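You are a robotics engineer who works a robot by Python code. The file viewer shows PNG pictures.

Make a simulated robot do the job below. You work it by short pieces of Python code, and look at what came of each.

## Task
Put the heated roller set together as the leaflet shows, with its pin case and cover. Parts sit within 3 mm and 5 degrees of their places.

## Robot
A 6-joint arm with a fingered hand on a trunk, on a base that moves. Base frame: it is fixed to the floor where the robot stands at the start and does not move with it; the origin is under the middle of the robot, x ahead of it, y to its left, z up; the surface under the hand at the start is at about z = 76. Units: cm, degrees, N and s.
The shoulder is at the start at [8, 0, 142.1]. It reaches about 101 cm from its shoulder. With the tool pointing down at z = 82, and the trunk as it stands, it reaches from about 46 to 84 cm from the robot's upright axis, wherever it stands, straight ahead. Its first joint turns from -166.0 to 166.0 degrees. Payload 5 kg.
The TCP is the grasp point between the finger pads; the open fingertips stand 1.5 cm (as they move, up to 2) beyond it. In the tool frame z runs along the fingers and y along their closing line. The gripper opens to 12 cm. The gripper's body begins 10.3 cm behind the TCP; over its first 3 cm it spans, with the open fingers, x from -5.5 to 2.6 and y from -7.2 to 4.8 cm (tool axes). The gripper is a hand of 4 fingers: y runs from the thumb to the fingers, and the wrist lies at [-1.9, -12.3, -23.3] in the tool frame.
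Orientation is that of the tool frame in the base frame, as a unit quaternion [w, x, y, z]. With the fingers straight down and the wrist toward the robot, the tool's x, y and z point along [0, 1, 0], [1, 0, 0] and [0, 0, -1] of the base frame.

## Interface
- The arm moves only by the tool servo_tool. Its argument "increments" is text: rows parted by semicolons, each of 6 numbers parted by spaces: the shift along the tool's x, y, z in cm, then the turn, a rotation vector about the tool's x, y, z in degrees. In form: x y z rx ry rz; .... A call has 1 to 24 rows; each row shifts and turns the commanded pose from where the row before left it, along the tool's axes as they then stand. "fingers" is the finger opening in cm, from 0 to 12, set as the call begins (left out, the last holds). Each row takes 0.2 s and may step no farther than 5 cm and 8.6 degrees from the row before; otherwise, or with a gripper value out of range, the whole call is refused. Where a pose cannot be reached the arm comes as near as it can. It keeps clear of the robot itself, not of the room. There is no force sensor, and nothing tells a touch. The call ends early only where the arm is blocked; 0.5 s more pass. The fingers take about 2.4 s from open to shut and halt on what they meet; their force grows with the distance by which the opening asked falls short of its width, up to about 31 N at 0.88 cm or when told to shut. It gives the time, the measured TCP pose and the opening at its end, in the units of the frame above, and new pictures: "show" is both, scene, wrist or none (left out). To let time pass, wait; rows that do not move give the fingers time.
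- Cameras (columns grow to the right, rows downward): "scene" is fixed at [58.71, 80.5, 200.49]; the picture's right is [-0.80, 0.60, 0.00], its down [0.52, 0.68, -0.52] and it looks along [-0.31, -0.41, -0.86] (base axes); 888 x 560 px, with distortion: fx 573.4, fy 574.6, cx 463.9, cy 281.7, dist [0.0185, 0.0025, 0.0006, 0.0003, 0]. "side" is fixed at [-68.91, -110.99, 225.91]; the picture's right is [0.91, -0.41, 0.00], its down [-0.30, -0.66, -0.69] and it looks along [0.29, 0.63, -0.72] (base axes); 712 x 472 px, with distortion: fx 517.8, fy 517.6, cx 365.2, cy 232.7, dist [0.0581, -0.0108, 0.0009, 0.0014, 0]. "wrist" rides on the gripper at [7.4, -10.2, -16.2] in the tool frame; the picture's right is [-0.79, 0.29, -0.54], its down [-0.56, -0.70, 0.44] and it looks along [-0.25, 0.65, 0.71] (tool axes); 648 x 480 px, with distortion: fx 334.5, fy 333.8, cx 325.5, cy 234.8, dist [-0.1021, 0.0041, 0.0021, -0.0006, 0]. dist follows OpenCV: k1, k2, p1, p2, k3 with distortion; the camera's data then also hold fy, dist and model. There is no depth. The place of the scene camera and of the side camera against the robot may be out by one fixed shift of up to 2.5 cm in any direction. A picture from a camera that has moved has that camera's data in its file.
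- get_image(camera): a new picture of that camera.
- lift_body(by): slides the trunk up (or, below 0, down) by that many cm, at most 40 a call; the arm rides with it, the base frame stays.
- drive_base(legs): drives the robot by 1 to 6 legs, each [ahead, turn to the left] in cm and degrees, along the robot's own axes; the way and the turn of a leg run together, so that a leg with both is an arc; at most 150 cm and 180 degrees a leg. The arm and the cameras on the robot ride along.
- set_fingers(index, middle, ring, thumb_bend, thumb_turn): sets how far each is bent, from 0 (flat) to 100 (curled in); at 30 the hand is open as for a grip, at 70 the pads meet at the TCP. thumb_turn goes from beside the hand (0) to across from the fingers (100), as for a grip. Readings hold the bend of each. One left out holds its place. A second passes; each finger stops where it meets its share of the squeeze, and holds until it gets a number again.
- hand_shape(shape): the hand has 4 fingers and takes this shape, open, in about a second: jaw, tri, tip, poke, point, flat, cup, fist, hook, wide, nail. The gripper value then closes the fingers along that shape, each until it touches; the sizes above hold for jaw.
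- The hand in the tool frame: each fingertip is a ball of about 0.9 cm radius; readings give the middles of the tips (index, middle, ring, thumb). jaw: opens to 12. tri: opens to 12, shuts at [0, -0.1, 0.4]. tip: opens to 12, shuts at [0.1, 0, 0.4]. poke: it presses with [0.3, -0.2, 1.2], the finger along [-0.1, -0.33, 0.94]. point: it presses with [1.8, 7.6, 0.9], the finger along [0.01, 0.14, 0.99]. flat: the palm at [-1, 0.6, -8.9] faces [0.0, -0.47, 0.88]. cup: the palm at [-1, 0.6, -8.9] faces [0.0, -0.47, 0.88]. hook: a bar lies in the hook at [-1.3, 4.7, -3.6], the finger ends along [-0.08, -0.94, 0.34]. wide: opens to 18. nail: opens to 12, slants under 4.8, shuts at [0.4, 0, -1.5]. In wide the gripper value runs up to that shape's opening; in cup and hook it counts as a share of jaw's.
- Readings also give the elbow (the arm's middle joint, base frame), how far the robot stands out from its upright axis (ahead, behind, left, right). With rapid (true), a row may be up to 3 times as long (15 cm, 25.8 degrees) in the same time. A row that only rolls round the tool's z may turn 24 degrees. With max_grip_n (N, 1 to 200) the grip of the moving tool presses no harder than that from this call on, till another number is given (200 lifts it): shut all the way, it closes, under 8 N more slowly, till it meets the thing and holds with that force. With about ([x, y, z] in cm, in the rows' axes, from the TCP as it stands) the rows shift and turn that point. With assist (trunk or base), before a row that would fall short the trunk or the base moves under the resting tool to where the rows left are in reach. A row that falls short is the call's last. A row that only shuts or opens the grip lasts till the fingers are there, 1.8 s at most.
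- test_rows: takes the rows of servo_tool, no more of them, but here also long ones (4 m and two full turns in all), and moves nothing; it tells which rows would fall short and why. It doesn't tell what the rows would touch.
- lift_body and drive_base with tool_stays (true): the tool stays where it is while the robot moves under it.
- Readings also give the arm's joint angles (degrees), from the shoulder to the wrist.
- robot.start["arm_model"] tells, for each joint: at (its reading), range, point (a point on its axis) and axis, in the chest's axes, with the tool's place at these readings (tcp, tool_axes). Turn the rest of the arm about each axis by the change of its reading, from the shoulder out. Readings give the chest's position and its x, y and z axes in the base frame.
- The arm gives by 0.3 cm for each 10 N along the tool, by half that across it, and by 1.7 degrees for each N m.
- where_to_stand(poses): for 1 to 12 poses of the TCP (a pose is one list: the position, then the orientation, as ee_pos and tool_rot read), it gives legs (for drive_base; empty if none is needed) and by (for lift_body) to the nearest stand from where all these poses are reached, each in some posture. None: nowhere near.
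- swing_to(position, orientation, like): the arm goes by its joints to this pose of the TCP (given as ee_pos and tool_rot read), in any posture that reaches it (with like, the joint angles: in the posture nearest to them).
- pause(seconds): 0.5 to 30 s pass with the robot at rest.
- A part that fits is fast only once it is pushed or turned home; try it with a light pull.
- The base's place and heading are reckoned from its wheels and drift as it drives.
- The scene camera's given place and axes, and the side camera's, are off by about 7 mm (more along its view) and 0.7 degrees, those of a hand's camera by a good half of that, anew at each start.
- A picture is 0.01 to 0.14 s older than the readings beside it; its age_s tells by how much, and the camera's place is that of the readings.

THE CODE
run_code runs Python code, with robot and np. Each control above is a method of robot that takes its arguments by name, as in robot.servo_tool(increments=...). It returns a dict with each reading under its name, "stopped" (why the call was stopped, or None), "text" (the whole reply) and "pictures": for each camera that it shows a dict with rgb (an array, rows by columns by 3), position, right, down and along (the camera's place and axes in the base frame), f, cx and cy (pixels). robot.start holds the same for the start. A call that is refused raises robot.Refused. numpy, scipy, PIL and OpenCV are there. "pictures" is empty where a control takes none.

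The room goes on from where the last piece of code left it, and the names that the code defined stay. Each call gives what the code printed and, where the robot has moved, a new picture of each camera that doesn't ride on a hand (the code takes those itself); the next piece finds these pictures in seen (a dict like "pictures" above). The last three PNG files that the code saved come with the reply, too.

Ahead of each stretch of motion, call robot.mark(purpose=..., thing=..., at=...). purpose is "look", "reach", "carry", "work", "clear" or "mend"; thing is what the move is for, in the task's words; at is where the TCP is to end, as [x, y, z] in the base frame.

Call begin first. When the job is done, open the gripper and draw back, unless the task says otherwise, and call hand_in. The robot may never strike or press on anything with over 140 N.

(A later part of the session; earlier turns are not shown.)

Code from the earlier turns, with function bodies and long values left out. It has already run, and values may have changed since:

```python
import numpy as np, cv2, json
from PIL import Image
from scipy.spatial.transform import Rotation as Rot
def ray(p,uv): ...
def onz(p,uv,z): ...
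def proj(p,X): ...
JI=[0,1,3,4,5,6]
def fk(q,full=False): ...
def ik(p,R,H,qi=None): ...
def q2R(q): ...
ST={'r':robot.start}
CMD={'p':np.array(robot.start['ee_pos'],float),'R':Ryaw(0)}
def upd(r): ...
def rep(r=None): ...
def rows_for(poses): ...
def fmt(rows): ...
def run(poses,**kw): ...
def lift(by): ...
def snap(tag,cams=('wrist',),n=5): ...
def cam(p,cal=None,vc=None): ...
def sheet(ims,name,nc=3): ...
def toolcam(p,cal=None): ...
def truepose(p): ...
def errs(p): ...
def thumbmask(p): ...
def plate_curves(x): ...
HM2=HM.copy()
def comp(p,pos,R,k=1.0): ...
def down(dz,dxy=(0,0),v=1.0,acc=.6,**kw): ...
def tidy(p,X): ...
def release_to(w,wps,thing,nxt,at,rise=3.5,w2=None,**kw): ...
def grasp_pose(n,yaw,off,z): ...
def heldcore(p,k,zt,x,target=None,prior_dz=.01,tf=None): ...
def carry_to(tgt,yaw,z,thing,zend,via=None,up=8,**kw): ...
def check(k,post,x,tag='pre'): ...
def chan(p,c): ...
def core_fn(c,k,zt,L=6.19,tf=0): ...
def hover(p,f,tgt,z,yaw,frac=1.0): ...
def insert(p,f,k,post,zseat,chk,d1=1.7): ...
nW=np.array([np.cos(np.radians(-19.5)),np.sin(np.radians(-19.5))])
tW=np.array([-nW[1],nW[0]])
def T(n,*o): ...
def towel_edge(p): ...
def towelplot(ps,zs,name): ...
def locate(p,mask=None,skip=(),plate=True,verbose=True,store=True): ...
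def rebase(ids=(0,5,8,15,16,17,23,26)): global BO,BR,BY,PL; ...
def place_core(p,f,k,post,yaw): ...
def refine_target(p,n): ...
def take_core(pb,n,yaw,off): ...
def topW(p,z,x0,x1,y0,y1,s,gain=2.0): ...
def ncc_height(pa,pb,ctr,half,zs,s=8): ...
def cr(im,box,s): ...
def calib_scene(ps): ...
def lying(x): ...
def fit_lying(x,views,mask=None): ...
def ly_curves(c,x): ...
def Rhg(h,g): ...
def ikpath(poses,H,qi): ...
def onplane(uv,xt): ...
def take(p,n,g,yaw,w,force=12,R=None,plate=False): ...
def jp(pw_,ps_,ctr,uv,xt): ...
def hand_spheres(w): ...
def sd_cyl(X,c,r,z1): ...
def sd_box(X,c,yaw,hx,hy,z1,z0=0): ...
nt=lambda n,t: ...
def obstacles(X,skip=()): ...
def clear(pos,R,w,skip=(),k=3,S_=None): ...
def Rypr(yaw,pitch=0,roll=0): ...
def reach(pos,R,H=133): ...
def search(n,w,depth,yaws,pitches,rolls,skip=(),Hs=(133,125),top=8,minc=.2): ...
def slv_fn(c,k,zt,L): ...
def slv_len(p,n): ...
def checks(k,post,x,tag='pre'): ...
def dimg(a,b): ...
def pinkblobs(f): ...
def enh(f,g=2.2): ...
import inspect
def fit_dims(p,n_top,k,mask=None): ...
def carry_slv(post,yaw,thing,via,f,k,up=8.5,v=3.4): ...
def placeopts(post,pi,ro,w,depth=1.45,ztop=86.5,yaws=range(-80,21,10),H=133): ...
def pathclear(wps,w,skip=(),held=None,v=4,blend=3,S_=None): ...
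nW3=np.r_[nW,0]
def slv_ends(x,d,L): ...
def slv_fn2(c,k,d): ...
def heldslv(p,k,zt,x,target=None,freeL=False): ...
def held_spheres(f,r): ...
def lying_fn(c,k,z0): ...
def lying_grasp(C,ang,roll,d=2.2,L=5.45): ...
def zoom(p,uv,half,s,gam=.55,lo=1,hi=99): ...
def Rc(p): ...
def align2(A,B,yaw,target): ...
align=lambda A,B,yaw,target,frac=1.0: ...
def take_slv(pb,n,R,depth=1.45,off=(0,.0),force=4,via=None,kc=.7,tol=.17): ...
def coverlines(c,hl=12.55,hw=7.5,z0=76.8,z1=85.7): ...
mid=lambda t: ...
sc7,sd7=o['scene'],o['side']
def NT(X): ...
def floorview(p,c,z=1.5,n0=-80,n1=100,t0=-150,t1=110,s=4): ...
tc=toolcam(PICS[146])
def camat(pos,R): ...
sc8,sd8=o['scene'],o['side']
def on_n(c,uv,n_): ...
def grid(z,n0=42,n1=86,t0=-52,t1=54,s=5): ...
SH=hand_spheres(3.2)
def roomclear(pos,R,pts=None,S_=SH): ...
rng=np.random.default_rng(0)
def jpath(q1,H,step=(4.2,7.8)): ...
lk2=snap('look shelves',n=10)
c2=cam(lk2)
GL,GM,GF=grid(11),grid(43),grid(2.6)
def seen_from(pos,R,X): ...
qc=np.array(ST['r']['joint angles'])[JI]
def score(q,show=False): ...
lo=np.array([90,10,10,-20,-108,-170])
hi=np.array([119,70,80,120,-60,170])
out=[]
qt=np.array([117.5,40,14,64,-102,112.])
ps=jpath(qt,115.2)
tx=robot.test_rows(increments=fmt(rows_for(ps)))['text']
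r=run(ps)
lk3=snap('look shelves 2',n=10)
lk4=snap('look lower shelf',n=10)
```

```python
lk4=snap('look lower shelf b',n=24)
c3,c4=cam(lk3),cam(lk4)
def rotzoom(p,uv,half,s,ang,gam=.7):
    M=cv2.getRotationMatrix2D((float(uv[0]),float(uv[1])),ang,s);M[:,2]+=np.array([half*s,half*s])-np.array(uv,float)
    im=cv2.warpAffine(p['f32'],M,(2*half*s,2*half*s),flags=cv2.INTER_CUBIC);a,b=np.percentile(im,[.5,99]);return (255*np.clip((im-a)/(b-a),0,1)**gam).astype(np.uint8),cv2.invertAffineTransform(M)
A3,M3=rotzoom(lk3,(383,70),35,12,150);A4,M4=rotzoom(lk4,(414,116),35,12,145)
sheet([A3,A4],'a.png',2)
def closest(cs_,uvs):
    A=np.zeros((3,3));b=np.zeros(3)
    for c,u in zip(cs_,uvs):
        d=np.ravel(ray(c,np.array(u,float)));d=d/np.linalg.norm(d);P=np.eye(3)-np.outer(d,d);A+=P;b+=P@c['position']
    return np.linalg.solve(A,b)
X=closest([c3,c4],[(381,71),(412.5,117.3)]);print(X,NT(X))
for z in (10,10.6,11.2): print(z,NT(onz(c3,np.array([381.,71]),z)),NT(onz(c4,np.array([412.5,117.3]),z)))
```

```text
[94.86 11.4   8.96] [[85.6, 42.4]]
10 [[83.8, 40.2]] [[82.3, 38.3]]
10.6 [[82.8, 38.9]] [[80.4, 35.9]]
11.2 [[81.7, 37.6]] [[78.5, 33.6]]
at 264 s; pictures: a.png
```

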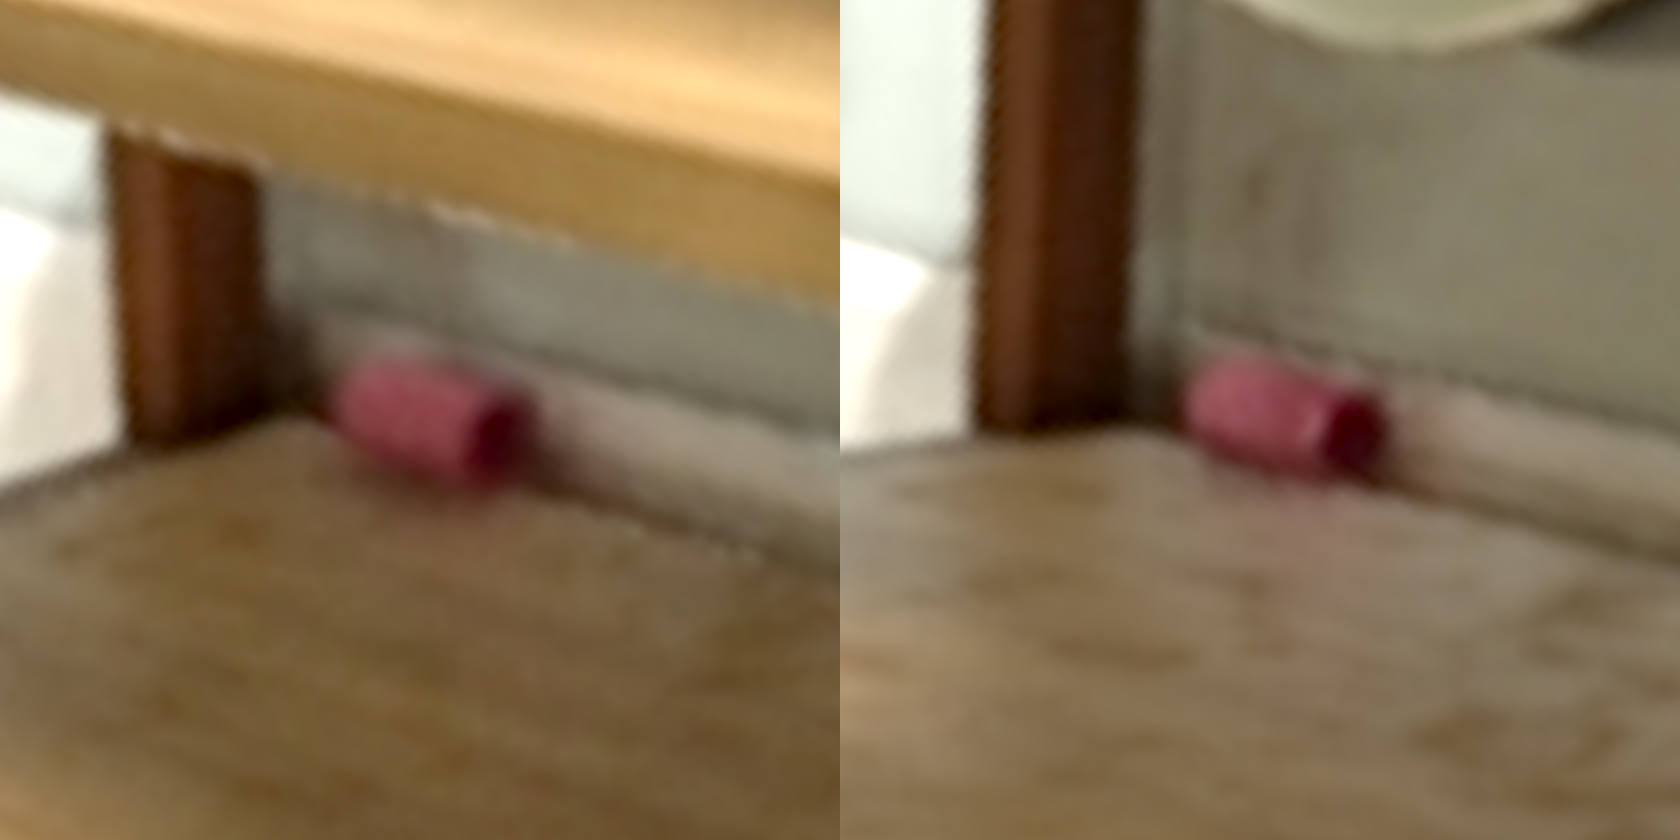

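```python
def W3(n_,t_,z): return np.r_[nt(n_,t_),z]
def seg(a,b,k=60): return np.linspace(W3(*a),W3(*b),k)
TG=dict(nf=39.6,nb=86.6,tl=56.6,tr=-55.8,lw=3.6,zl0=6.6,zl=8.4,zm0=38.7,zm=40.6,nsb=85.5,nsk=87.3,zsk=10.5,nw=88.7,tsl=53,nsf=40)
def tablelines(G):
    o=[]
    for n0 in (G['nf'],G['nb']-G['lw']):
        for t0 in (G['tr'],G['tl']-G['lw']):
            for a in (0,1):
                for b in (0,1): o.append(seg((n0+a*G['lw'],t0+b*G['lw'],0),(n0+a*G['lw'],t0+b*G['lw'],74),30))
    l2=[]
    for z in (G['zl0'],G['zl'],G['zm0'],G['zm']):
        l2.append(seg((G['nsf'],G['tr'],z),(G['nsf'],G['tl'],z)))
    l2+=[seg((G['nsb'],G['tr'],G['zl']),(G['nsb'],G['tl'],G['zl'])),seg((G['nsf'],G['tsl'],G['zl']),(G['nsb'],G['tsl'],G['zl']),30)]
    l3=[seg((G['nsk'],-100,0),(G['nsk'],140,0),120),seg((G['nsk'],-100,G['zsk']),(G['nsk'],140,G['zsk']),120)]
    return [np.vstack(o),np.vstack(l2),np.vstack(l3)]
def overlay(p,lines,s=2.5,g=2.0,box=None):
    c=cam(p);im=cv2.resize(enh(p['f32'],g).astype(np.uint8),None,fx=s,fy=s,interpolation=cv2.INTER_CUBIC)
    for k,X in enumerate(lines):
        v=X-c['position'];X=X[v@c['along']>.6*np.linalg.norm(v,axis=1)]
        if len(X)==0: continue
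        for u in proj(c,X): cv2.circle(im,tuple(int(round(((z+.5)*s-.5)*16)) for z in u),16,[(255,0,0),(0,255,0),(0,120,255),(255,255,0)][k%4],-1,cv2.LINE_AA,4)
    if box: im=im[int(box[1]*s):int(box[3]*s),int(box[0]*s):int(box[2]*s)]
    return im
Image.fromarray(overlay(lk4,tablelines(TG),2.6)).save('a.png');Image.fromarray(overlay(lk3,tablelines(TG),2.6)).save('b.png')
Image.fromarray(overlay(sc8,tablelines(TG),5,box=(100,420,420,560))).save('c.png')
```

```text
at 264 s; pictures: a.png, b.png, c.png
```

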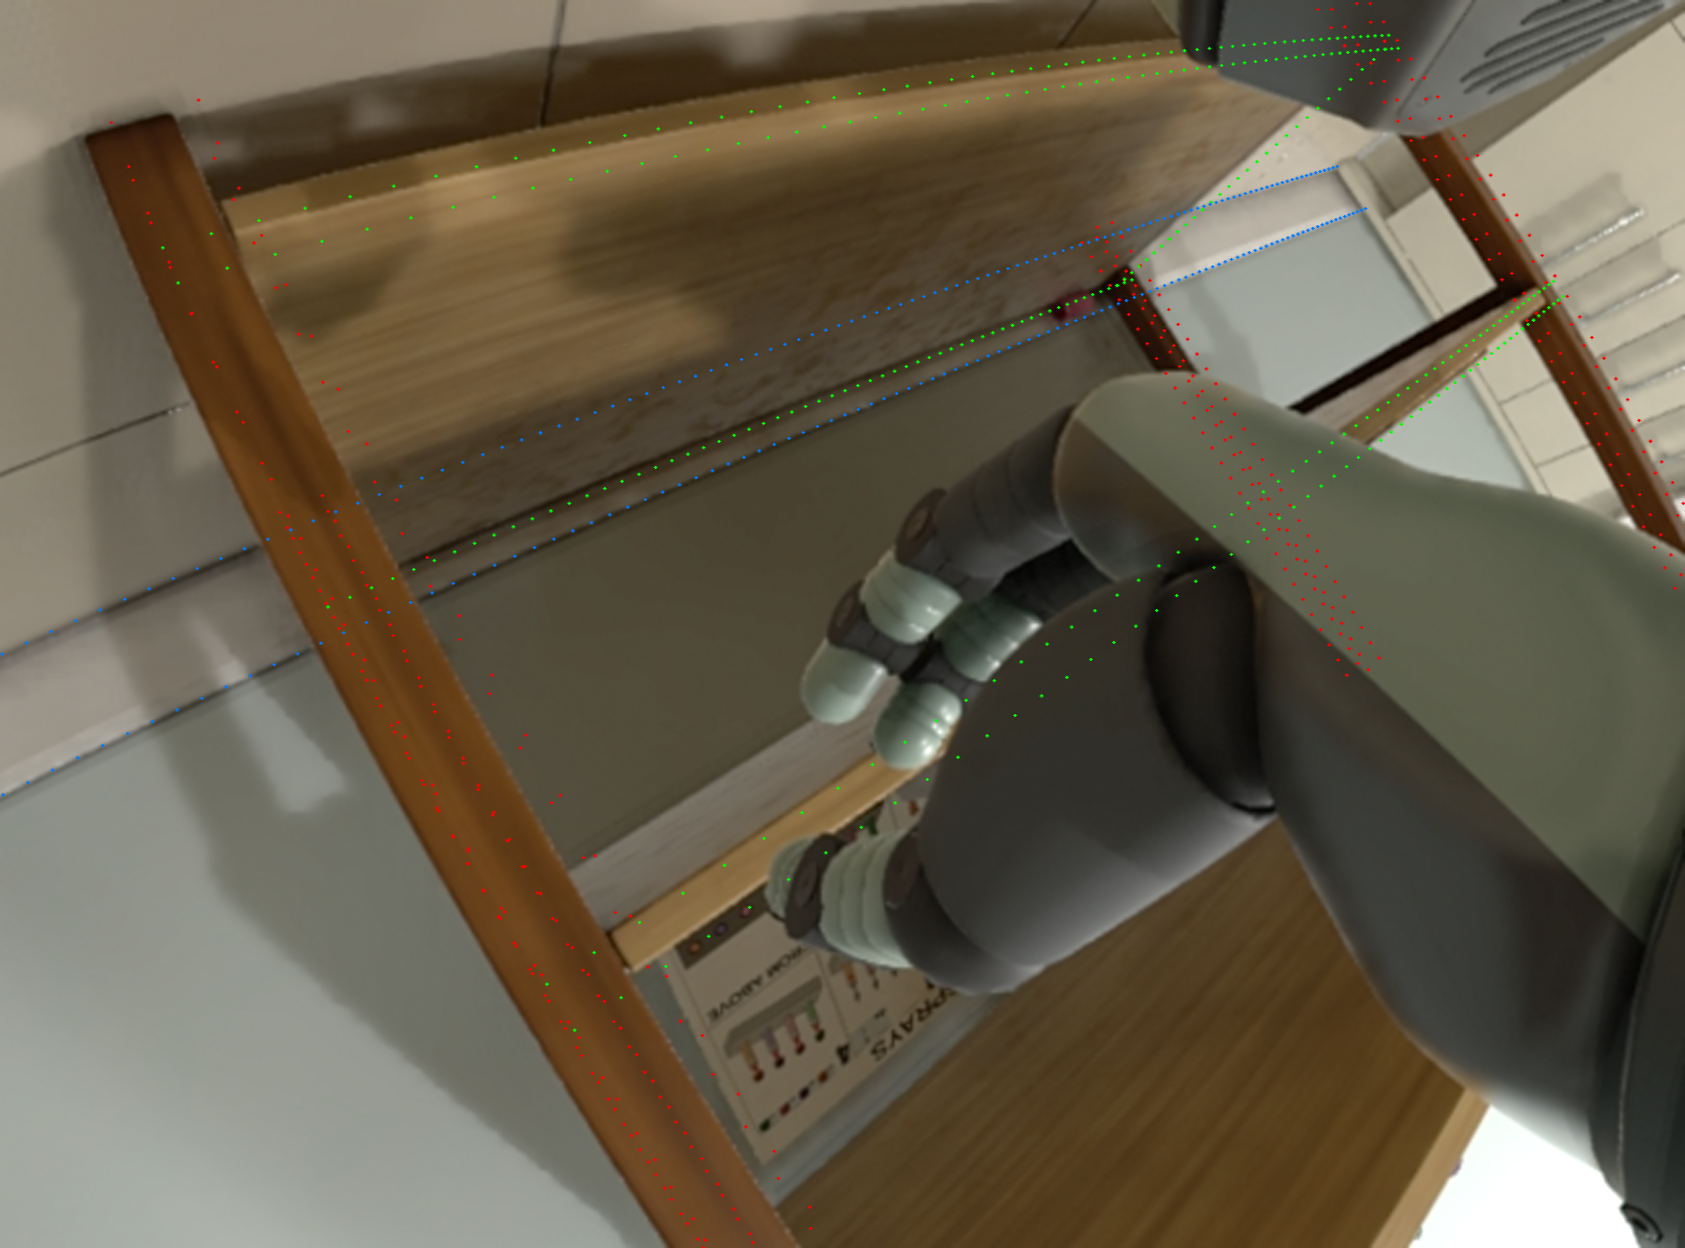

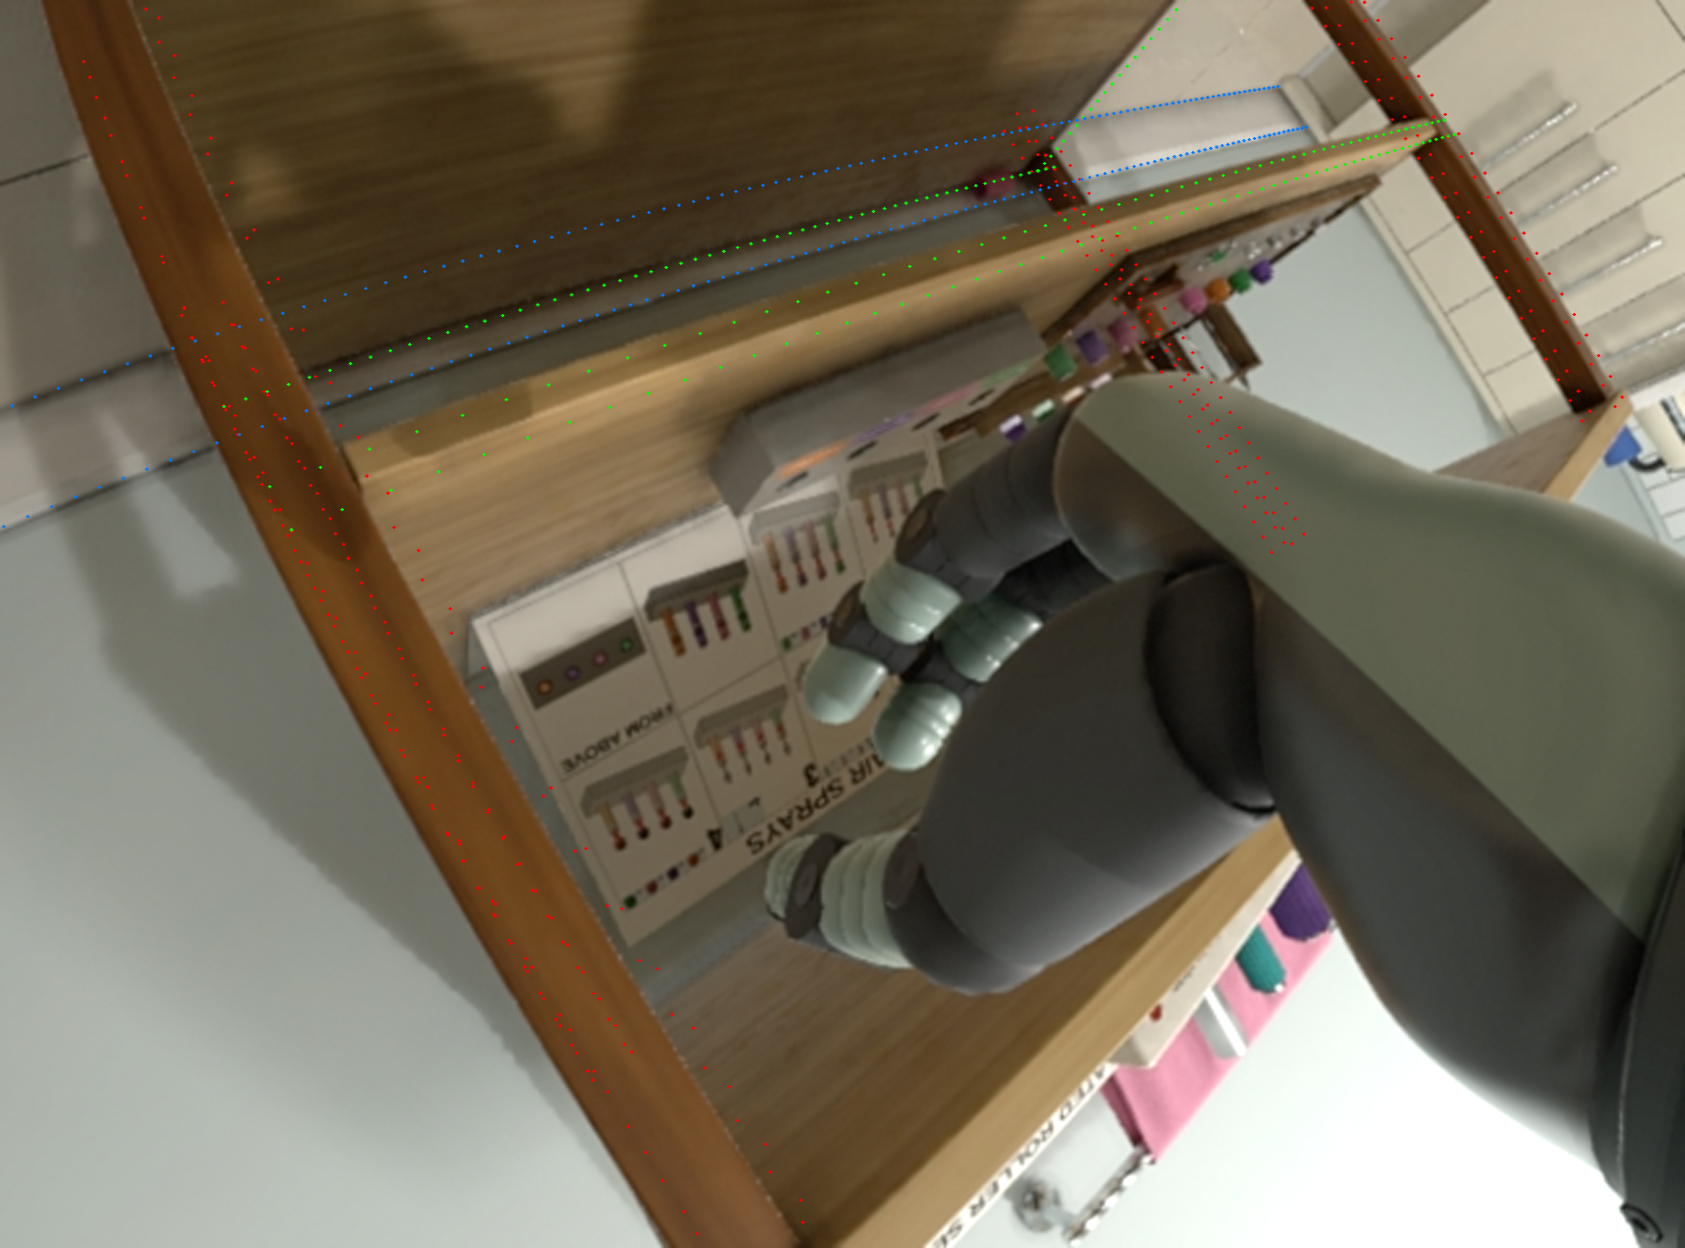

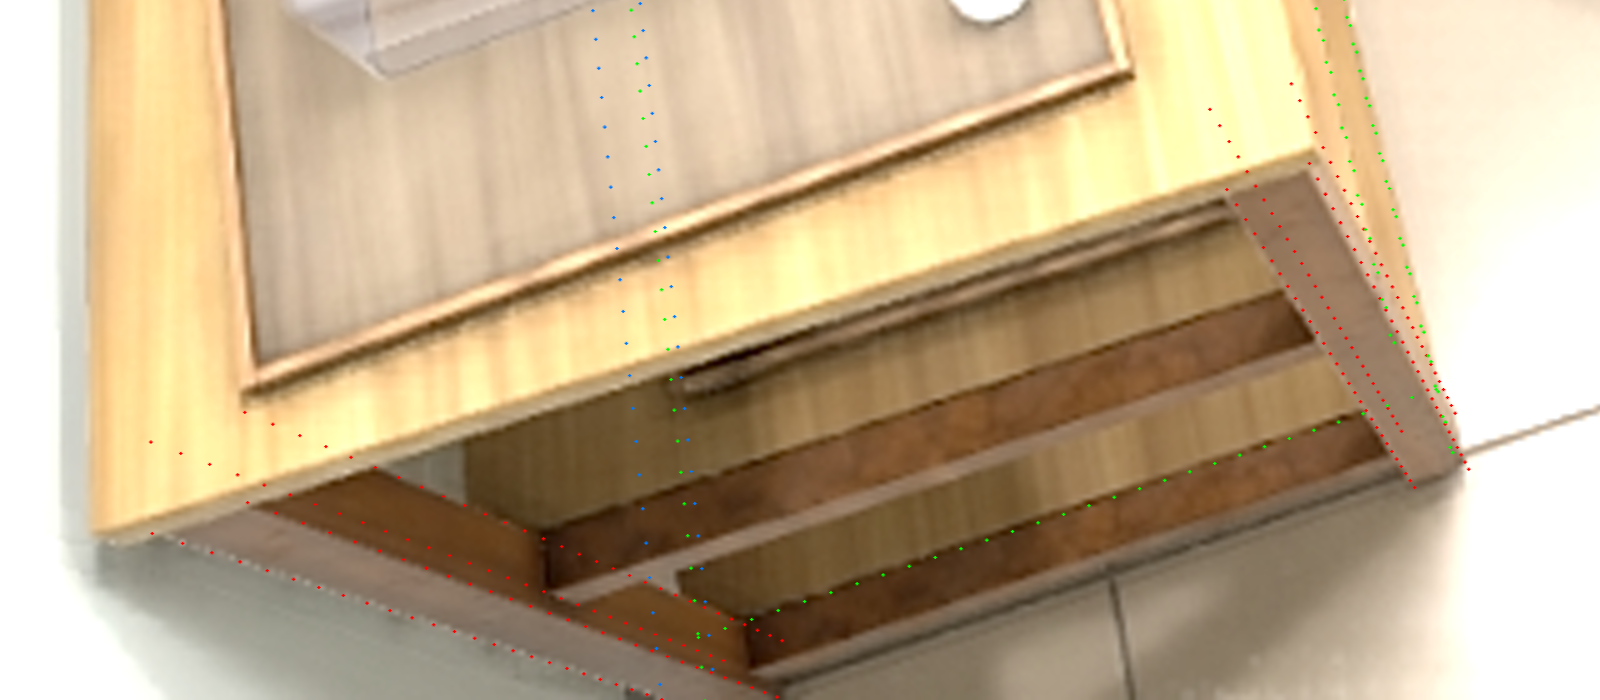

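```python
tW3=np.r_[tW,0];Z3=np.array([0,0,1.])
def tip_spheres(w):
    s=w/2+.9;o=[]
    def chain(pts,n=4):
        for a,b in zip(pts[:-1],pts[1:]):
            for t in np.linspace(0,1,n): o.append(np.array(a)*(1-t)+np.array(b)*t)
    chain([(.1,s,.5,.88),(.25,s+1.05,-1.45,1.05),(.5,3.75+.75*(s-1.5),-4.45,1.25),(1.0,3.2,-9.4,1.6)])
    chain([(0,-s,.35,.88),(0,-(3.05+.85*(s-1.85)),-2.15,1.02),(0,-(4.4+.33*(s-1.85)),-6.2,1.3),(0,-4,-9,1.9),(0,-3.8,-11.5,1.9)])
    for x in(-3.3,-1.2): chain([(x,-.7,-7,.9),(x,-.4,-4.75,1),(x,2.95,-4.1,1.1),(x-.3,3,-9.4,1.6)],3)
    for x0,x1 in((.7,-.6),(-1.5,-1.9),(-3.8,-3.1)): chain([(x0,2.2,-10.8,2.1),(x1,-7,-17.5,2.9)],6)
    chain([(-1.9,-9.5,-19.6,3.4),(-1.9,-12.3,-23.3,5.5)],2)
    chain([(7.6,-11.1,-17.4,2.2),(4.5,-11,-19,1)],2)
    return np.array(o)
def sdb(P,lo,hi):
    d=np.maximum(np.array(lo)-P,P-np.array(hi));return np.linalg.norm(np.maximum(d,0),axis=1)+np.minimum(d.max(1),0)
BX={'lower':((39.4,-56,3.8),(85.4,56.3,7.9)),'middle':((39.4,-56,38),(85.4,56.3,52)),'stretch':((39.4,52,35.8),(86.4,56.4,40)),'legF':((39.3,52,0),(43.6,56.4,76)),'legB':((82.2,52,0),(86.5,56.4,76)),
    'top':((38.6,-57,73.5),(88,57.6,79)),'stuff':((42,-50,73.5),(88,48,88.5)),'leaf':((64,-57,73.5),(88,-12,103)),'wall':((88.5,-200,0),(99,200,300)),'skirt':((87.2,-200,0),(99,200,10.2)),'floor':((-200,-200,-9),(200,200,0)),'cab':((-90,144,0),(99,200,95)),'rails':((81,-30,113),(89,105,117)),'towel':((81,-17,81),(89,22,117))}
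def toNT(X): X=np.atleast_2d(X);return np.c_[X[:,:2]@nW,X[:,:2]@tW,X[:,2]]
def bpose(b): # b=(x,y,heading) world
    return np.r_[b[:2],0],Rot.from_euler('z',b[2],degrees=True).as_matrix()
def armclear(q,b,H,S_,k=3,skip=()):
    a,R,pts=fk(q,True);T,Rb=bpose(b);a=T+Rb@(a+[0,0,H]);R=Rb@R;pts=T+(pts+[0,0,H])@Rb.T
    X=np.vstack([a+S_[:,:3]@R.T,np.linspace(pts[1],pts[2],5),np.linspace(pts[2],pts[4],7)]);r_=np.r_[S_[:,3],np.full(5,7.),np.linspace(7,4.8,7)]
    P=toNT(X);d=[(round(float((sdb(P,*v)-r_).min()),1),nm) for nm,v in BX.items() if nm not in skip]
    d.append((round(float((sd_cyl(X,T,29.6,24)-r_).min()),1),'base'))
    return sorted(d)[:k]
def ikb(pos,R,b,H,qi=None):
    T,Rb=bpose(b);p_=Rb.T@(pos-T);R_=Rb.T@R
    if qi is not None: return ik(p_,R_,H,qi)
    az=np.degrees(np.arctan2(p_[1],p_[0]-8));best=None
    for q5,q6,q7 in((0,-50,0),(60,-50,-60),(-60,-50,60),(90,-50,-150),(-90,-50,150)):
        q,e=ik(p_,R_,H,np.array([-az,10,60,q5,q6,q7]))
        if e<.05 and q[4]<0 and(best is None or abs(q[3])<abs(best[0][3])): best=(q,e)
    return best or (q,9)
def Rend(al,yaw=0):
    z=np.cos(np.radians(al))*nW3-np.sin(np.radians(al))*Z3;y=-tW3;R=np.c_[np.cross(y,z),y,z]
    return Rot.from_euler('z',yaw,degrees=True).as_matrix()@R
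SC=W3(85.8,43,9.1);ST_=tip_spheres(6.6)
for al in (38,42,46,50,55):
  for yaw in (8,0,-8):
    R=Rend(al,yaw);pos=SC-R@[0,0,.45];P=toNT(pos+ST_[:,:3]@R.T)
    print(al,yaw,sorted((round(float((sdb(P,*v)-ST_[:,3]).min()),1),nm) for nm,v in BX.items())[:5])
```

```text
38 8 [(-0.2, 'skirt'), (0.3, 'lower'), (1.1, 'wall'), (3.3, 'legB'), (7.5, 'stretch')]
38 0 [(0.3, 'lower'), (0.4, 'skirt'), (1.7, 'wall'), (2.7, 'legB'), (7.5, 'stretch')]
38 -8 [(0.0, 'skirt'), (0.3, 'lower'), (1.3, 'wall'), (2.0, 'legB'), (7.5, 'stretch')]
42 8 [(-0.2, 'skirt'), (0.4, 'lower'), (1.1, 'wall'), (3.3, 'legB'), (6.7, 'stretch')]
42 0 [(0.4, 'lower'), (0.4, 'skirt'), (1.7, 'wall'), (2.4, 'legB'), (6.7, 'stretch')]
42 -8 [(0.0, 'skirt'), (0.4, 'lower'), (0.8, 'legB'), (1.3, 'wall'), (6.8, 'stretch')]
46 8 [(-0.2, 'skirt'), (0.4, 'lower'), (1.1, 'wall'), (2.6, 'legB'), (5.4, 'stretch')]
46 0 [(0.4, 'lower'), (0.4, 'skirt'), (1.1, 'legB'), (1.7, 'wall'), (5.4, 'stretch')]
46 -8 [(-0.5, 'legB'), (0.0, 'skirt'), (0.4, 'lower'), (1.3, 'wall'), (5.5, 'stretch')]
50 8 [(-0.2, 'skirt'), (0.4, 'lower'), (1.1, 'wall'), (1.3, 'legB'), (4.2, 'stretch')]
50 0 [(-0.1, 'legB'), (0.4, 'lower'), (0.4, 'skirt'), (1.7, 'wall'), (4.2, 'stretch')]
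50 -8 [(-1.7, 'legB'), (-0.0, 'skirt'), (0.3, 'lower'), (1.3, 'wall'), (4.3, 'stretch')]
55 8 [(-0.3, 'legB'), (-0.2, 'skirt'), (0.4, 'lower'), (1.1, 'wall'), (2.8, 'stretch')]
55 0 [(-1.8, 'legB'), (0.4, 'lower'), (0.4, 'skirt'), (1.7, 'wall'), (2.8, 'stretch')]
55 -8 [(-3.4, 'legB'), (-0.0, 'skirt'), (0.3, 'lower'), (1.3, 'wall'), (2.9, 'stretch')]
at 264 s; pictures: none, as the robot has not moved
```

```python
Rg=Rend(41);gp=SC-Rg@[0,0,.45]
way=[gp,gp-5*Rg[:,2],gp-5*Rg[:,2]-3*nW3+10*tW3,gp-5*Rg[:,2]-5*nW3+26*tW3+4*Z3]
print(toNT(np.array(way)).round(1));res=[]
for n_ in (20,28,36,44,52):
  for t_ in (92,98,104,110):
    for H in (73,80,87):
        b=np.r_[nt(n_,t_),-19.5];q,e=ikb(way[0],Rg,b,H)
        if e>.05: continue
        qs=[q];ok=True
        for P_ in way[1:]:
            q,e=ikb(P_,Rg,b,H,q);qs.append(q);ok&=e<.05
        if not ok: continue
        cl_=[armclear(q_,b,H,ST_,1,skip=('lower','skirt','wall','legB') if i==0 else ())[0] for i,q_ in enumerate(qs)]
        res.append((min(c_[0] for c_ in cl_),n_,t_,H,cl_,qs[0].round().tolist(),qs[-1].round().tolist()))
res.sort(key=lambda r:-r[0])
for r_ in res[:40]: print(r_[1:])
```

```text
[[85.5 43.   9.4]
 [81.7 43.  12.7]
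 [78.7 53.  12.7]
 [76.7 69.  16.7]]
(28, 92, 80, [(2.1, 'stretch'), (2.2, 'stretch'), (1.4, 'base'), (1.4, 'base')], [50.0, 27.0, 29.0, 116.0, -5.0, -56.0], [26.0, -17.0, 98.0, -36.0, -28.0, 105.0])
(36, 98, 80, [(2.5, 'stretch'), (2.3, 'stretch'), (1.3, 'base'), (1.0, 'base')], [62.0, 29.0, 26.0, 101.0, -15.0, -48.0], [50.0, -21.0, 100.0, 13.0, -21.0, 48.0])
(52, 110, 73, [(5.0, 'stretch'), (3.1, 'stretch'), (0.2, 'base'), (1.0, 'base')], [83.0, 35.0, 29.0, 72.0, -34.0, -28.0], [94.0, -13.0, 106.0, 49.0, -58.0, -0.0])
(20, 92, 73, [(3.8, 'stretch'), (3.0, 'stretch'), (0.0, 'base'), (1.2, 'base')], [44.0, 29.0, 40.0, -7.0, -10.0, 70.0], [20.0, -9.0, 103.0, -32.0, -43.0, 101.0])
(36, 104, 73, [(5.1, 'stretch'), (3.3, 'stretch'), (-0.2, 'base'), (1.3, 'base')], [65.0, 30.0, 38.0, 58.0, -20.0, -5.0], [59.0, -16.0, 109.0, 20.0, -37.0, 39.0])
(28, 98, 73, [(4.8, 'stretch'), (3.3, 'stretch'), (-0.3, 'base'), (1.7, 'base')], [54.0, 27.0, 43.0, 34.0, -14.0, 24.0], [37.0, -15.0, 108.0, -11.0, -35.0, 75.0])
(44, 104, 73, [(3.0, 'base'), (2.5, 'base'), (-0.9, 'base'), (0.8, 'base')], [73.0, 23.0, 49.0, 56.0, -29.0, -6.0], [76.0, -20.0, 112.0, 39.0, -44.0, 15.0])
(36, 92, 80, [(3.5, 'base'), (2.7, 'stretch'), (-0.5, 'base'), (-1.0, 'base')], [58.0, 15.0, 49.0, 62.0, -13.0, -6.0], [38.0, -27.0, 104.0, -18.0, -20.0, 83.0])
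(28, 92, 73, [(1.4, 'base'), (1.2, 'base'), (-1.1, 'base'), (1.4, 'base')], [50.0, 17.0, 59.0, 15.0, -18.0, 46.0], [26.0, -19.0, 111.0, -27.0, -38.0, 94.0])
(36, 98, 73, [(1.4, 'base'), (1.5, 'base'), (-1.1, 'base'), (1.0, 'base')], [62.0, 18.0, 57.0, 40.0, -23.0, 16.0], [50.0, -23.0, 114.0, 9.0, -33.0, 52.0])
(52, 104, 73, [(1.5, 'base'), (2.1, 'base'), (-1.1, 'base'), (-1.1, 'base')], [82.0, 20.0, 55.0, 58.0, -38.0, -11.0], [95.0, -21.0, 113.0, 51.0, -58.0, -3.0])
(36, 92, 73, [(-1.1, 'base'), (-0.2, 'base'), (-1.7, 'base'), (-1.0, 'base')], [58.0, 9.0, 70.0, 29.0, -24.0, 28.0], [38.0, -29.0, 117.0, -12.0, -30.0, 77.0])
(44, 98, 73, [(-0.4, 'base'), (0.1, 'base'), (-1.5, 'base'), (-1.8, 'base')], [71.0, 13.0, 65.0, 47.0, -31.0, 5.0], [71.0, -29.0, 117.0, 37.0, -38.0, 18.0])
(44, 98, 80, [(4.3, 'stretch'), (2.7, 'stretch'), (-0.3, 'base'), (-1.8, 'base')], [71.0, 19.0, 42.0, 76.0, -23.0, -27.0], [71.0, -26.0, 104.0, 47.0, -30.0, 5.0])
(44, 92, 73, [(-2.0, 'base'), (-1.0, 'base'), (-2.6, 'base'), (-2.7, 'base')], [68.0, 4.0, 77.0, 41.0, -31.0, 13.0], [61.0, -37.0, 120.0, 29.0, -30.0, 28.0])
(44, 92, 80, [(0.7, 'base'), (1.5, 'base'), (-2.6, 'base'), (-2.7, 'base')], [68.0, 9.0, 58.0, 64.0, -22.0, -12.0], [61.0, -34.0, 107.0, 42.0, -21.0, 14.0])
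(44, 92, 87, [(0.3, 'stretch'), (1.4, 'stretch'), (-2.6, 'base'), (-2.7, 'base')], [68.0, 24.0, 17.0, 126.0, -25.0, -80.0], [61.0, -29.0, 92.0, 69.0, -15.0, -15.0])
(52, 98, 73, [(-1.5, 'base'), (-0.1, 'base'), (-1.7, 'base'), (-2.7, 'base')], [81.0, 10.0, 69.0, 53.0, -39.0, -4.0], [97.0, -30.0, 117.0, 53.0, -57.0, -8.0])
(52, 98, 80, [(2.6, 'base'), (2.8, 'stretch'), (-0.7, 'base'), (-2.7, 'base')], [81.0, 15.0, 48.0, 72.0, -32.0, -28.0], [97.0, -27.0, 104.0, 60.0, -51.0, -19.0])
(52, 92, 73, [(-3.3, 'base'), (-1.1, 'base'), (-3.0, 'base'), (-4.4, 'base')], [80.0, 1.0, 80.0, 50.0, -39.0, -0.0], [101.0, -38.0, 121.0, 57.0, -58.0, -16.0])
(52, 92, 80, [(-0.8, 'base'), (0.7, 'base'), (-3.0, 'base'), (-4.4, 'base')], [80.0, 5.0, 63.0, 66.0, -32.0, -20.0], [101.0, -35.0, 107.0, 63.0, -53.0, -26.0])
(52, 92, 87, [(1.9, 'base'), (1.6, 'stretch'), (-3.0, 'base'), (-4.4, 'base')], [80.0, 16.0, 33.0, 99.0, -30.0, -58.0], [101.0, -30.0, 92.0, 71.0, -49.0, -39.0])
at 264 s; pictures: none, as the robot has not moved
```

```python
ring=lambda r_,z:np.array([[r_*np.cos(a),r_*np.sin(a),z] for a in np.linspace(0,2*np.pi,60)])
sheet([overlay(sc8,[ring(29,15),ring(23,22.5)],3,1.5,box=(360,220,560,420)),overlay(sd8,[ring(29,15),ring(23,22.5)],3,1.5,box=(300,250,500,450))],'a.png',2)
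def armclear(q,b,H,S_,k=3,skip=()):
    a,R,pts=fk(q,True);T,Rb=bpose(b);a=T+Rb@(a+[0,0,H]);R=Rb@R;pts=T+(pts+[0,0,H])@Rb.T
    X=np.vstack([a+S_[:,:3]@R.T,np.linspace(pts[1],pts[2],5),np.linspace(pts[2],pts[4],7)]);r_=np.r_[S_[:,3],np.full(5,7.),np.linspace(7,4.8,7)]
    P=toNT(X);d=[(round(float((sdb(P,*v)-r_).min()),1),nm) for nm,v in BX.items() if nm not in skip]
    d.append((round(float((np.minimum(sd_cyl(X,T,29.6,16),sd_cyl(X,T,25,23))-r_).min()),1),'base'))
    return sorted(d)[:k]
way=[gp,gp-5*Rg[:,2],gp-5*Rg[:,2]-4*nW3+10*tW3+2*Z3,W3(73,69,21)];res=[]
for n_ in (38,42,46,50):
  for t_ in (98,101,104,107):
    for H in (74,77,80):
        b=np.r_[nt(n_,t_),-19.5];q,e=ikb(way[0],Rg,b,H)
        if e>.05: continue
        qs=[q];ok=True
        for P_ in way[1:]:
            q,e=ikb(P_,Rg,b,H,q);qs.append(q);ok&=e<.05
        if not ok or qs[0][2]<36 or max(q_[4] for q_ in qs)>-22: continue
        cl_=[armclear(q_,b,H,ST_,1,skip=('lower','skirt','wall','legB') if i==0 else ())[0] for i,q_ in enumerate(qs)]
        res.append((min(c_[0] for c_ in cl_),n_,t_,H,cl_,qs[0].round().tolist(),qs[-1].round().tolist()))
res.sort(key=lambda r:-r[0])
for r_ in res[:10]: print(r_[1:])
```

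```text
(42, 101, 77, [(4.9, 'stretch'), (3.0, 'stretch'), (3.3, 'base'), (5.6, 'base')], [70.0, 23.0, 42.0, 67.0, -23.0, -17.0], [78.0, -25.0, 116.0, 41.0, -45.0, 11.0])
(50, 104, 77, [(5.0, 'stretch'), (3.0, 'stretch'), (3.4, 'legB'), (5.3, 'base')], [80.0, 25.0, 39.0, 72.0, -31.0, -27.0], [100.0, -21.0, 113.0, 52.0, -62.0, -6.0])
(46, 101, 77, [(5.3, 'stretch'), (3.2, 'stretch'), (2.8, 'base'), (4.7, 'base')], [75.0, 20.0, 47.0, 66.0, -28.0, -17.0], [90.0, -26.0, 116.0, 49.0, -53.0, 0.0])
(50, 98, 80, [(4.9, 'stretch'), (2.8, 'stretch'), (3.0, 'base'), (3.1, 'base')], [79.0, 16.0, 47.0, 72.0, -30.0, -27.0], [103.0, -29.0, 112.0, 57.0, -60.0, -16.0])
(46, 98, 80, [(4.5, 'stretch'), (2.7, 'stretch'), (3.4, 'legB'), (3.7, 'base')], [74.0, 18.0, 44.0, 74.0, -25.0, -26.0], [90.0, -29.0, 113.0, 53.0, -48.0, -6.0])
(42, 98, 77, [(5.4, 'stretch'), (3.2, 'stretch'), (2.6, 'base'), (4.5, 'base')], [69.0, 17.0, 52.0, 59.0, -24.0, -8.0], [76.0, -29.0, 118.0, 41.0, -42.0, 12.0])
(50, 101, 77, [(5.4, 'stretch'), (3.2, 'stretch'), (2.6, 'base'), (4.2, 'base')], [79.0, 18.0, 50.0, 65.0, -32.0, -19.0], [101.0, -25.0, 116.0, 53.0, -62.0, -8.0])
(50, 101, 80, [(4.1, 'stretch'), (2.6, 'stretch'), (3.4, 'legB'), (4.2, 'base')], [79.0, 23.0, 36.0, 80.0, -29.0, -35.0], [101.0, -25.0, 110.0, 56.0, -59.0, -13.0])
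(46, 98, 77, [(4.5, 'base'), (3.4, 'stretch'), (2.5, 'base'), (3.7, 'base')], [74.0, 15.0, 55.0, 60.0, -28.0, -11.0], [90.0, -30.0, 118.0, 50.0, -51.0, -1.0])
(50, 98, 77, [(3.7, 'base'), (3.4, 'stretch'), (2.5, 'base'), (3.1, 'base')], [79.0, 13.0, 58.0, 61.0, -33.0, -14.0], [103.0, -30.0, 118.0, 55.0, -62.0, -11.0])
at 264 s; pictures: a.png
```

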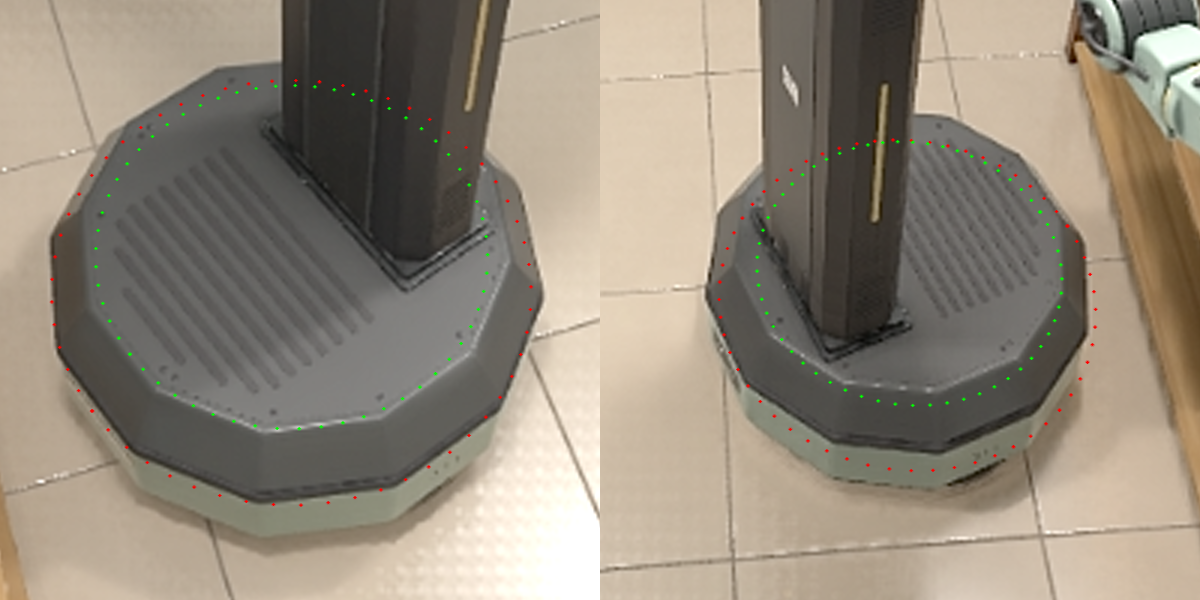

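```python
def armclear(q,b,H,S_,k=3,skip=()):
    a,R,pts=fk(q,True);T,Rb=bpose(b);a=T+Rb@(a+[0,0,H]);R=Rb@R;pts=T+(pts+[0,0,H])@Rb.T
    X=np.vstack([a+S_[:,:3]@R.T,np.linspace(pts[1],pts[2],5),np.linspace(pts[2],pts[4],7)]);r_=np.r_[S_[:,3],np.full(5,6.5),np.linspace(6.5,4.8,7)]
    P=toNT(X);d=[(round(float((sdb(P,*v)-r_).min()),1),nm) for nm,v in BX.items() if nm not in skip]
    d.append((round(float((np.minimum(sd_cyl(X,T,29.6,20),sd_cyl(X,T,24.5,27))-r_).min()),1),'base'))
    return sorted(d)[:k]
way=[gp,gp-4*Rg[:,2],gp-4*Rg[:,2]-5*nW3+10*tW3+2*Z3,W3(73,69,22)];res=[]
for n_ in (34,38,42,46,50):
  for t_ in (98,101,104,107,110):
    for H in (72.5,75,78,81):
        b=np.r_[nt(n_,t_),-19.5];q,e=ikb(way[0],Rg,b,H)
        if e>.05: continue
        qs=[q];ok=True
        for P_ in way[1:]:
            q,e=ikb(P_,Rg,b,H,q);qs.append(q);ok&=e<.05
        if not ok or qs[0][2]<28 or max(q_[4] for q_ in qs)>-18: continue
        cl_=[armclear(q_,b,H,ST_,1,skip=('lower','skirt','wall','legB') if i==0 else ())[0] for i,q_ in enumerate(qs)]
        res.append((min(c_[0] for c_ in cl_),n_,t_,H,cl_,qs[0].round().tolist(),qs[-1].round().tolist()))
res.sort(key=lambda r:-r[0])
for r_ in res[:12]: print(r_[1:])
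```

```text
(50, 101, 81, [(3.5, 'stretch'), (2.8, 'stretch'), (-0.0, 'base'), (1.6, 'base')], [79.0, 25.0, 30.0, 87.0, -29.0, -44.0], [101.0, -25.0, 110.0, 56.0, -59.0, -13.0])
(50, 104, 78, [(4.5, 'stretch'), (3.0, 'lower'), (0.0, 'base'), (3.3, 'base')], [80.0, 27.0, 33.0, 78.0, -30.0, -34.0], [100.0, -21.0, 113.0, 52.0, -62.0, -6.0])
(42, 98, 81, [(3.5, 'stretch'), (2.9, 'stretch'), (-0.1, 'base'), (2.0, 'base')], [69.0, 23.0, 34.0, 88.0, -20.0, -39.0], [76.0, -29.0, 112.0, 45.0, -38.0, 7.0])
(42, 101, 78, [(4.5, 'stretch'), (3.0, 'lower'), (-0.1, 'base'), (3.4, 'base')], [70.0, 25.0, 37.0, 75.0, -22.0, -25.0], [78.0, -25.0, 116.0, 41.0, -45.0, 11.0])
(46, 98, 81, [(4.1, 'stretch'), (3.0, 'lower'), (-0.4, 'base'), (1.3, 'base')], [74.0, 20.0, 39.0, 81.0, -24.0, -34.0], [90.0, -29.0, 113.0, 53.0, -48.0, -6.0])
(46, 107, 75, [(4.7, 'stretch'), (3.0, 'lower'), (-0.4, 'base'), (1.5, 'base')], [76.0, 33.0, 29.0, 75.0, -27.0, -29.0], [90.0, -17.0, 115.0, 45.0, -58.0, 7.0])
(50, 98, 81, [(4.3, 'base'), (3.0, 'lower'), (-0.4, 'base'), (0.5, 'base')], [79.0, 17.0, 43.0, 77.0, -29.0, -32.0], [103.0, -29.0, 112.0, 57.0, -60.0, -16.0])
(38, 104, 75, [(4.5, 'stretch'), (3.0, 'lower'), (-0.5, 'base'), (1.9, 'base')], [67.0, 31.0, 31.0, 72.0, -20.0, -21.0], [70.0, -20.0, 117.0, 31.0, -46.0, 26.0])
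(46, 101, 78, [(4.9, 'base'), (3.0, 'lower'), (-0.5, 'base'), (2.3, 'base')], [75.0, 22.0, 42.0, 71.0, -26.0, -23.0], [90.0, -26.0, 116.0, 49.0, -53.0, 0.0])
(50, 107, 75, [(5.1, 'stretch'), (3.0, 'lower'), (-0.9, 'base'), (1.4, 'base')], [81.0, 30.0, 34.0, 71.0, -32.0, -27.0], [99.0, -17.0, 115.0, 49.0, -65.0, 1.0])
(42, 98, 78, [(3.6, 'base'), (2.4, 'base'), (-1.1, 'base'), (2.0, 'base')], [69.0, 18.0, 48.0, 65.0, -22.0, -13.0], [76.0, -29.0, 118.0, 41.0, -42.0, 12.0])
(50, 101, 78, [(3.5, 'base'), (2.8, 'base'), (-1.1, 'base'), (1.6, 'base')], [79.0, 20.0, 46.0, 69.0, -31.0, -24.0], [101.0, -25.0, 116.0, 53.0, -62.0, -8.0])
at 264 s; pictures: none, as the robot has not moved
```

```python
BS=np.r_[nt(48,103),-19.5];HS=78
qo,e=ikb(W3(73,69,22),Rg,BS,HS);print(qo.round(1),e)
b0=np.zeros(3)
for H in (94,110,125,134,150): print(H,armclear(np.array(ST['r']['joint angles'])[JI],b0,H,SH))
robot.mark(purpose='mend',thing='lost pink sleeve',at=tidy(0,W3(73,69,94)))
lift(40);lift(16)
Hn=ST['r']['chest position'][2]
ps=jpath(qo,Hn,step=(4.6,8.2));qn=np.array(ST['r']['joint angles'])[JI]
print(min(armclear(qn+(qo-qn)*u,b0,Hn,SH,1)[0] for u in np.linspace(0,1,25)))
sub=ps[::-1][::int(np.ceil(len(ps)/24))][::-1]
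print(robot.test_rows(increments=fmt(rows_for(sub)))['text'])
```

```text
[ 94.9 -22.9 114.   50.6 -57.5  -2.7] 6.88815684943852e-13
94 [(12.0, 'middle'), (19.8, 'base'), (26.5, 'top')]
110 [(11.9, 'middle'), (23.0, 'top'), (25.1, 'stuff')]
125 [(12.5, 'top'), (15.6, 'stuff'), (17.7, 'middle')]
134 [(11.1, 'top'), (14.5, 'stuff'), (25.0, 'middle')]
150 [(14.7, 'stuff'), (15.8, 'top'), (36.5, 'leaf')]
t 269.7 pos [8.01, -53.79, 76.65] err [-0.08 -0.1  -0.02] rot err [ 0.03  0.3  -0.08] w 3.05 H 134.05 stop None q [117.5, 38.1, 0.0, 18.7, 64.4, -103.0, 114.4]
t 272.3 pos [7.97, -53.64, 92.59] err [-0.12  0.05 -0.08] rot err [-0.02  0.15 -0.04] w 3.05 H 150.04 stop None q [117.6, 38.1, 0.0, 18.5, 64.4, -103.0, 114.3]
rows 30 clear [ 7.5 58.5 80.3]
(4.1, 'stuff')
every row is in reach
fingertips at the last pose, as now bent (base frame): [[26.1, -36.5, 94.4], [24.5, -36.5, 92.6], [17.9, -33.2, 95.7], [25.3, -31.5, 93.7]]
at 272 s; pictures: scene, side
```

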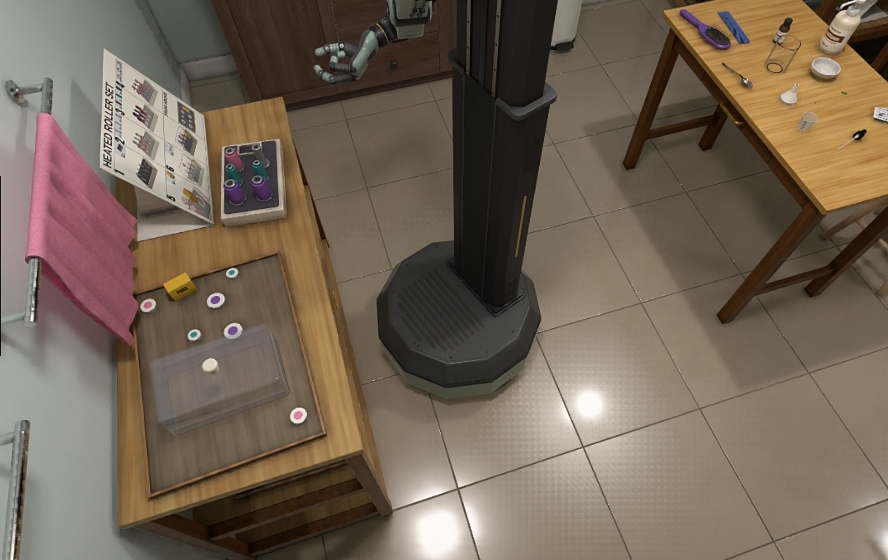

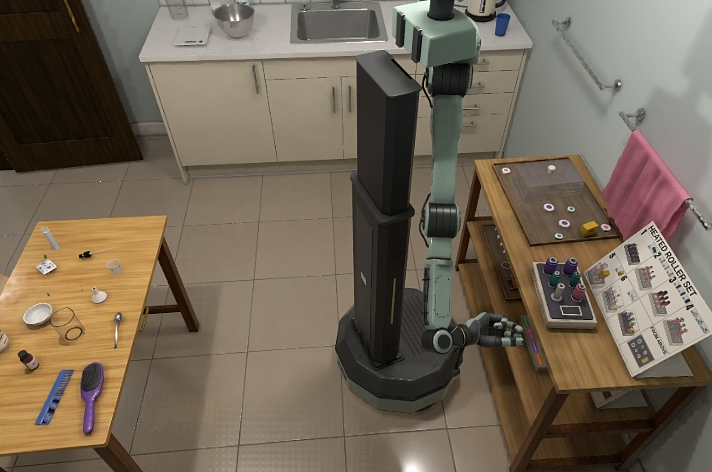

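```python
r=run(ps);assert not r['stopped'] and np.linalg.norm(np.array(r['ee_pos'])-CMD['p'])<1.5
cd=cam(sd7);d_=np.ravel(ray(cd,np.array([445.,8])));s_=-cd['position'][:2]@d_[:2]/(d_[:2]@d_[:2]);print('head top at H=133',(cd['position']+s_*d_).round())
def route(b,legs,k=12):
    o=[np.array(b,float)]
    for d,a in legs:
        for i in range(k):
            x,y,h=o[-1];hm=np.radians(h+a/k/2);o.append(np.array([x+d/k*np.cos(hm),y+d/k*np.sin(hm),h+a/k]))
    return np.array(o)
legs=[[0,70.5],[67,0],[36*np.pi/2,-90],[12,0]]
rt=route([0,0,0],legs);print(rt[-1],NT(rt[-1][:2][None]),BS)
qn=np.array(r['joint angles'])[JI]
print(min(armclear(qn,b,150,SH,1)[0] for b in rt), min(sdb(toNT(np.r_[b[:2],10]),(38.6,-57,0),(88,57.6,79))[0] for b in rt)-29.6)
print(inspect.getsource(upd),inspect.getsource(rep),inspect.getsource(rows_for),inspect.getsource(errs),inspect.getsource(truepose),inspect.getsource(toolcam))
```

```text
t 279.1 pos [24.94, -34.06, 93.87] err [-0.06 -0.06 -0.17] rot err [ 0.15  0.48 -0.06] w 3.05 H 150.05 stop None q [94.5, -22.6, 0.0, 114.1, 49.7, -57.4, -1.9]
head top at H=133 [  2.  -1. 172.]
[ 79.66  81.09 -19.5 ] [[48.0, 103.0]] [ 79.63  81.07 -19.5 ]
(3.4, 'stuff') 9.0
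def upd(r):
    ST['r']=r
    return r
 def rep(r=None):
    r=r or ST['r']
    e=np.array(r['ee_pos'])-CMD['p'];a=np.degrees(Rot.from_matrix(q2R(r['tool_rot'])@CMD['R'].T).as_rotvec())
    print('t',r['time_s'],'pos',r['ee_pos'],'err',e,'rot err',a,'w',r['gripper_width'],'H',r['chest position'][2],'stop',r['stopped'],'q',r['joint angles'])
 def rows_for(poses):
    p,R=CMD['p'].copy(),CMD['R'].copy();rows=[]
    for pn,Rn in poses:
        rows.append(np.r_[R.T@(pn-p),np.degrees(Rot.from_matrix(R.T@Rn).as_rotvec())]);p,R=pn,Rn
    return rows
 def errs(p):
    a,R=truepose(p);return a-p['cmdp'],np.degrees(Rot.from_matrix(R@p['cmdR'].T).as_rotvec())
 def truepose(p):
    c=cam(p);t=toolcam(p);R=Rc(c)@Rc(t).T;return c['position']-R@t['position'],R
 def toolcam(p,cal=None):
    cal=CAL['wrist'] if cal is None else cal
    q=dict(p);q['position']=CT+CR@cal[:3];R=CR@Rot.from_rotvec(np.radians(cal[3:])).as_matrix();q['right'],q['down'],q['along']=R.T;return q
at 279 s; pictures: scene, side
```

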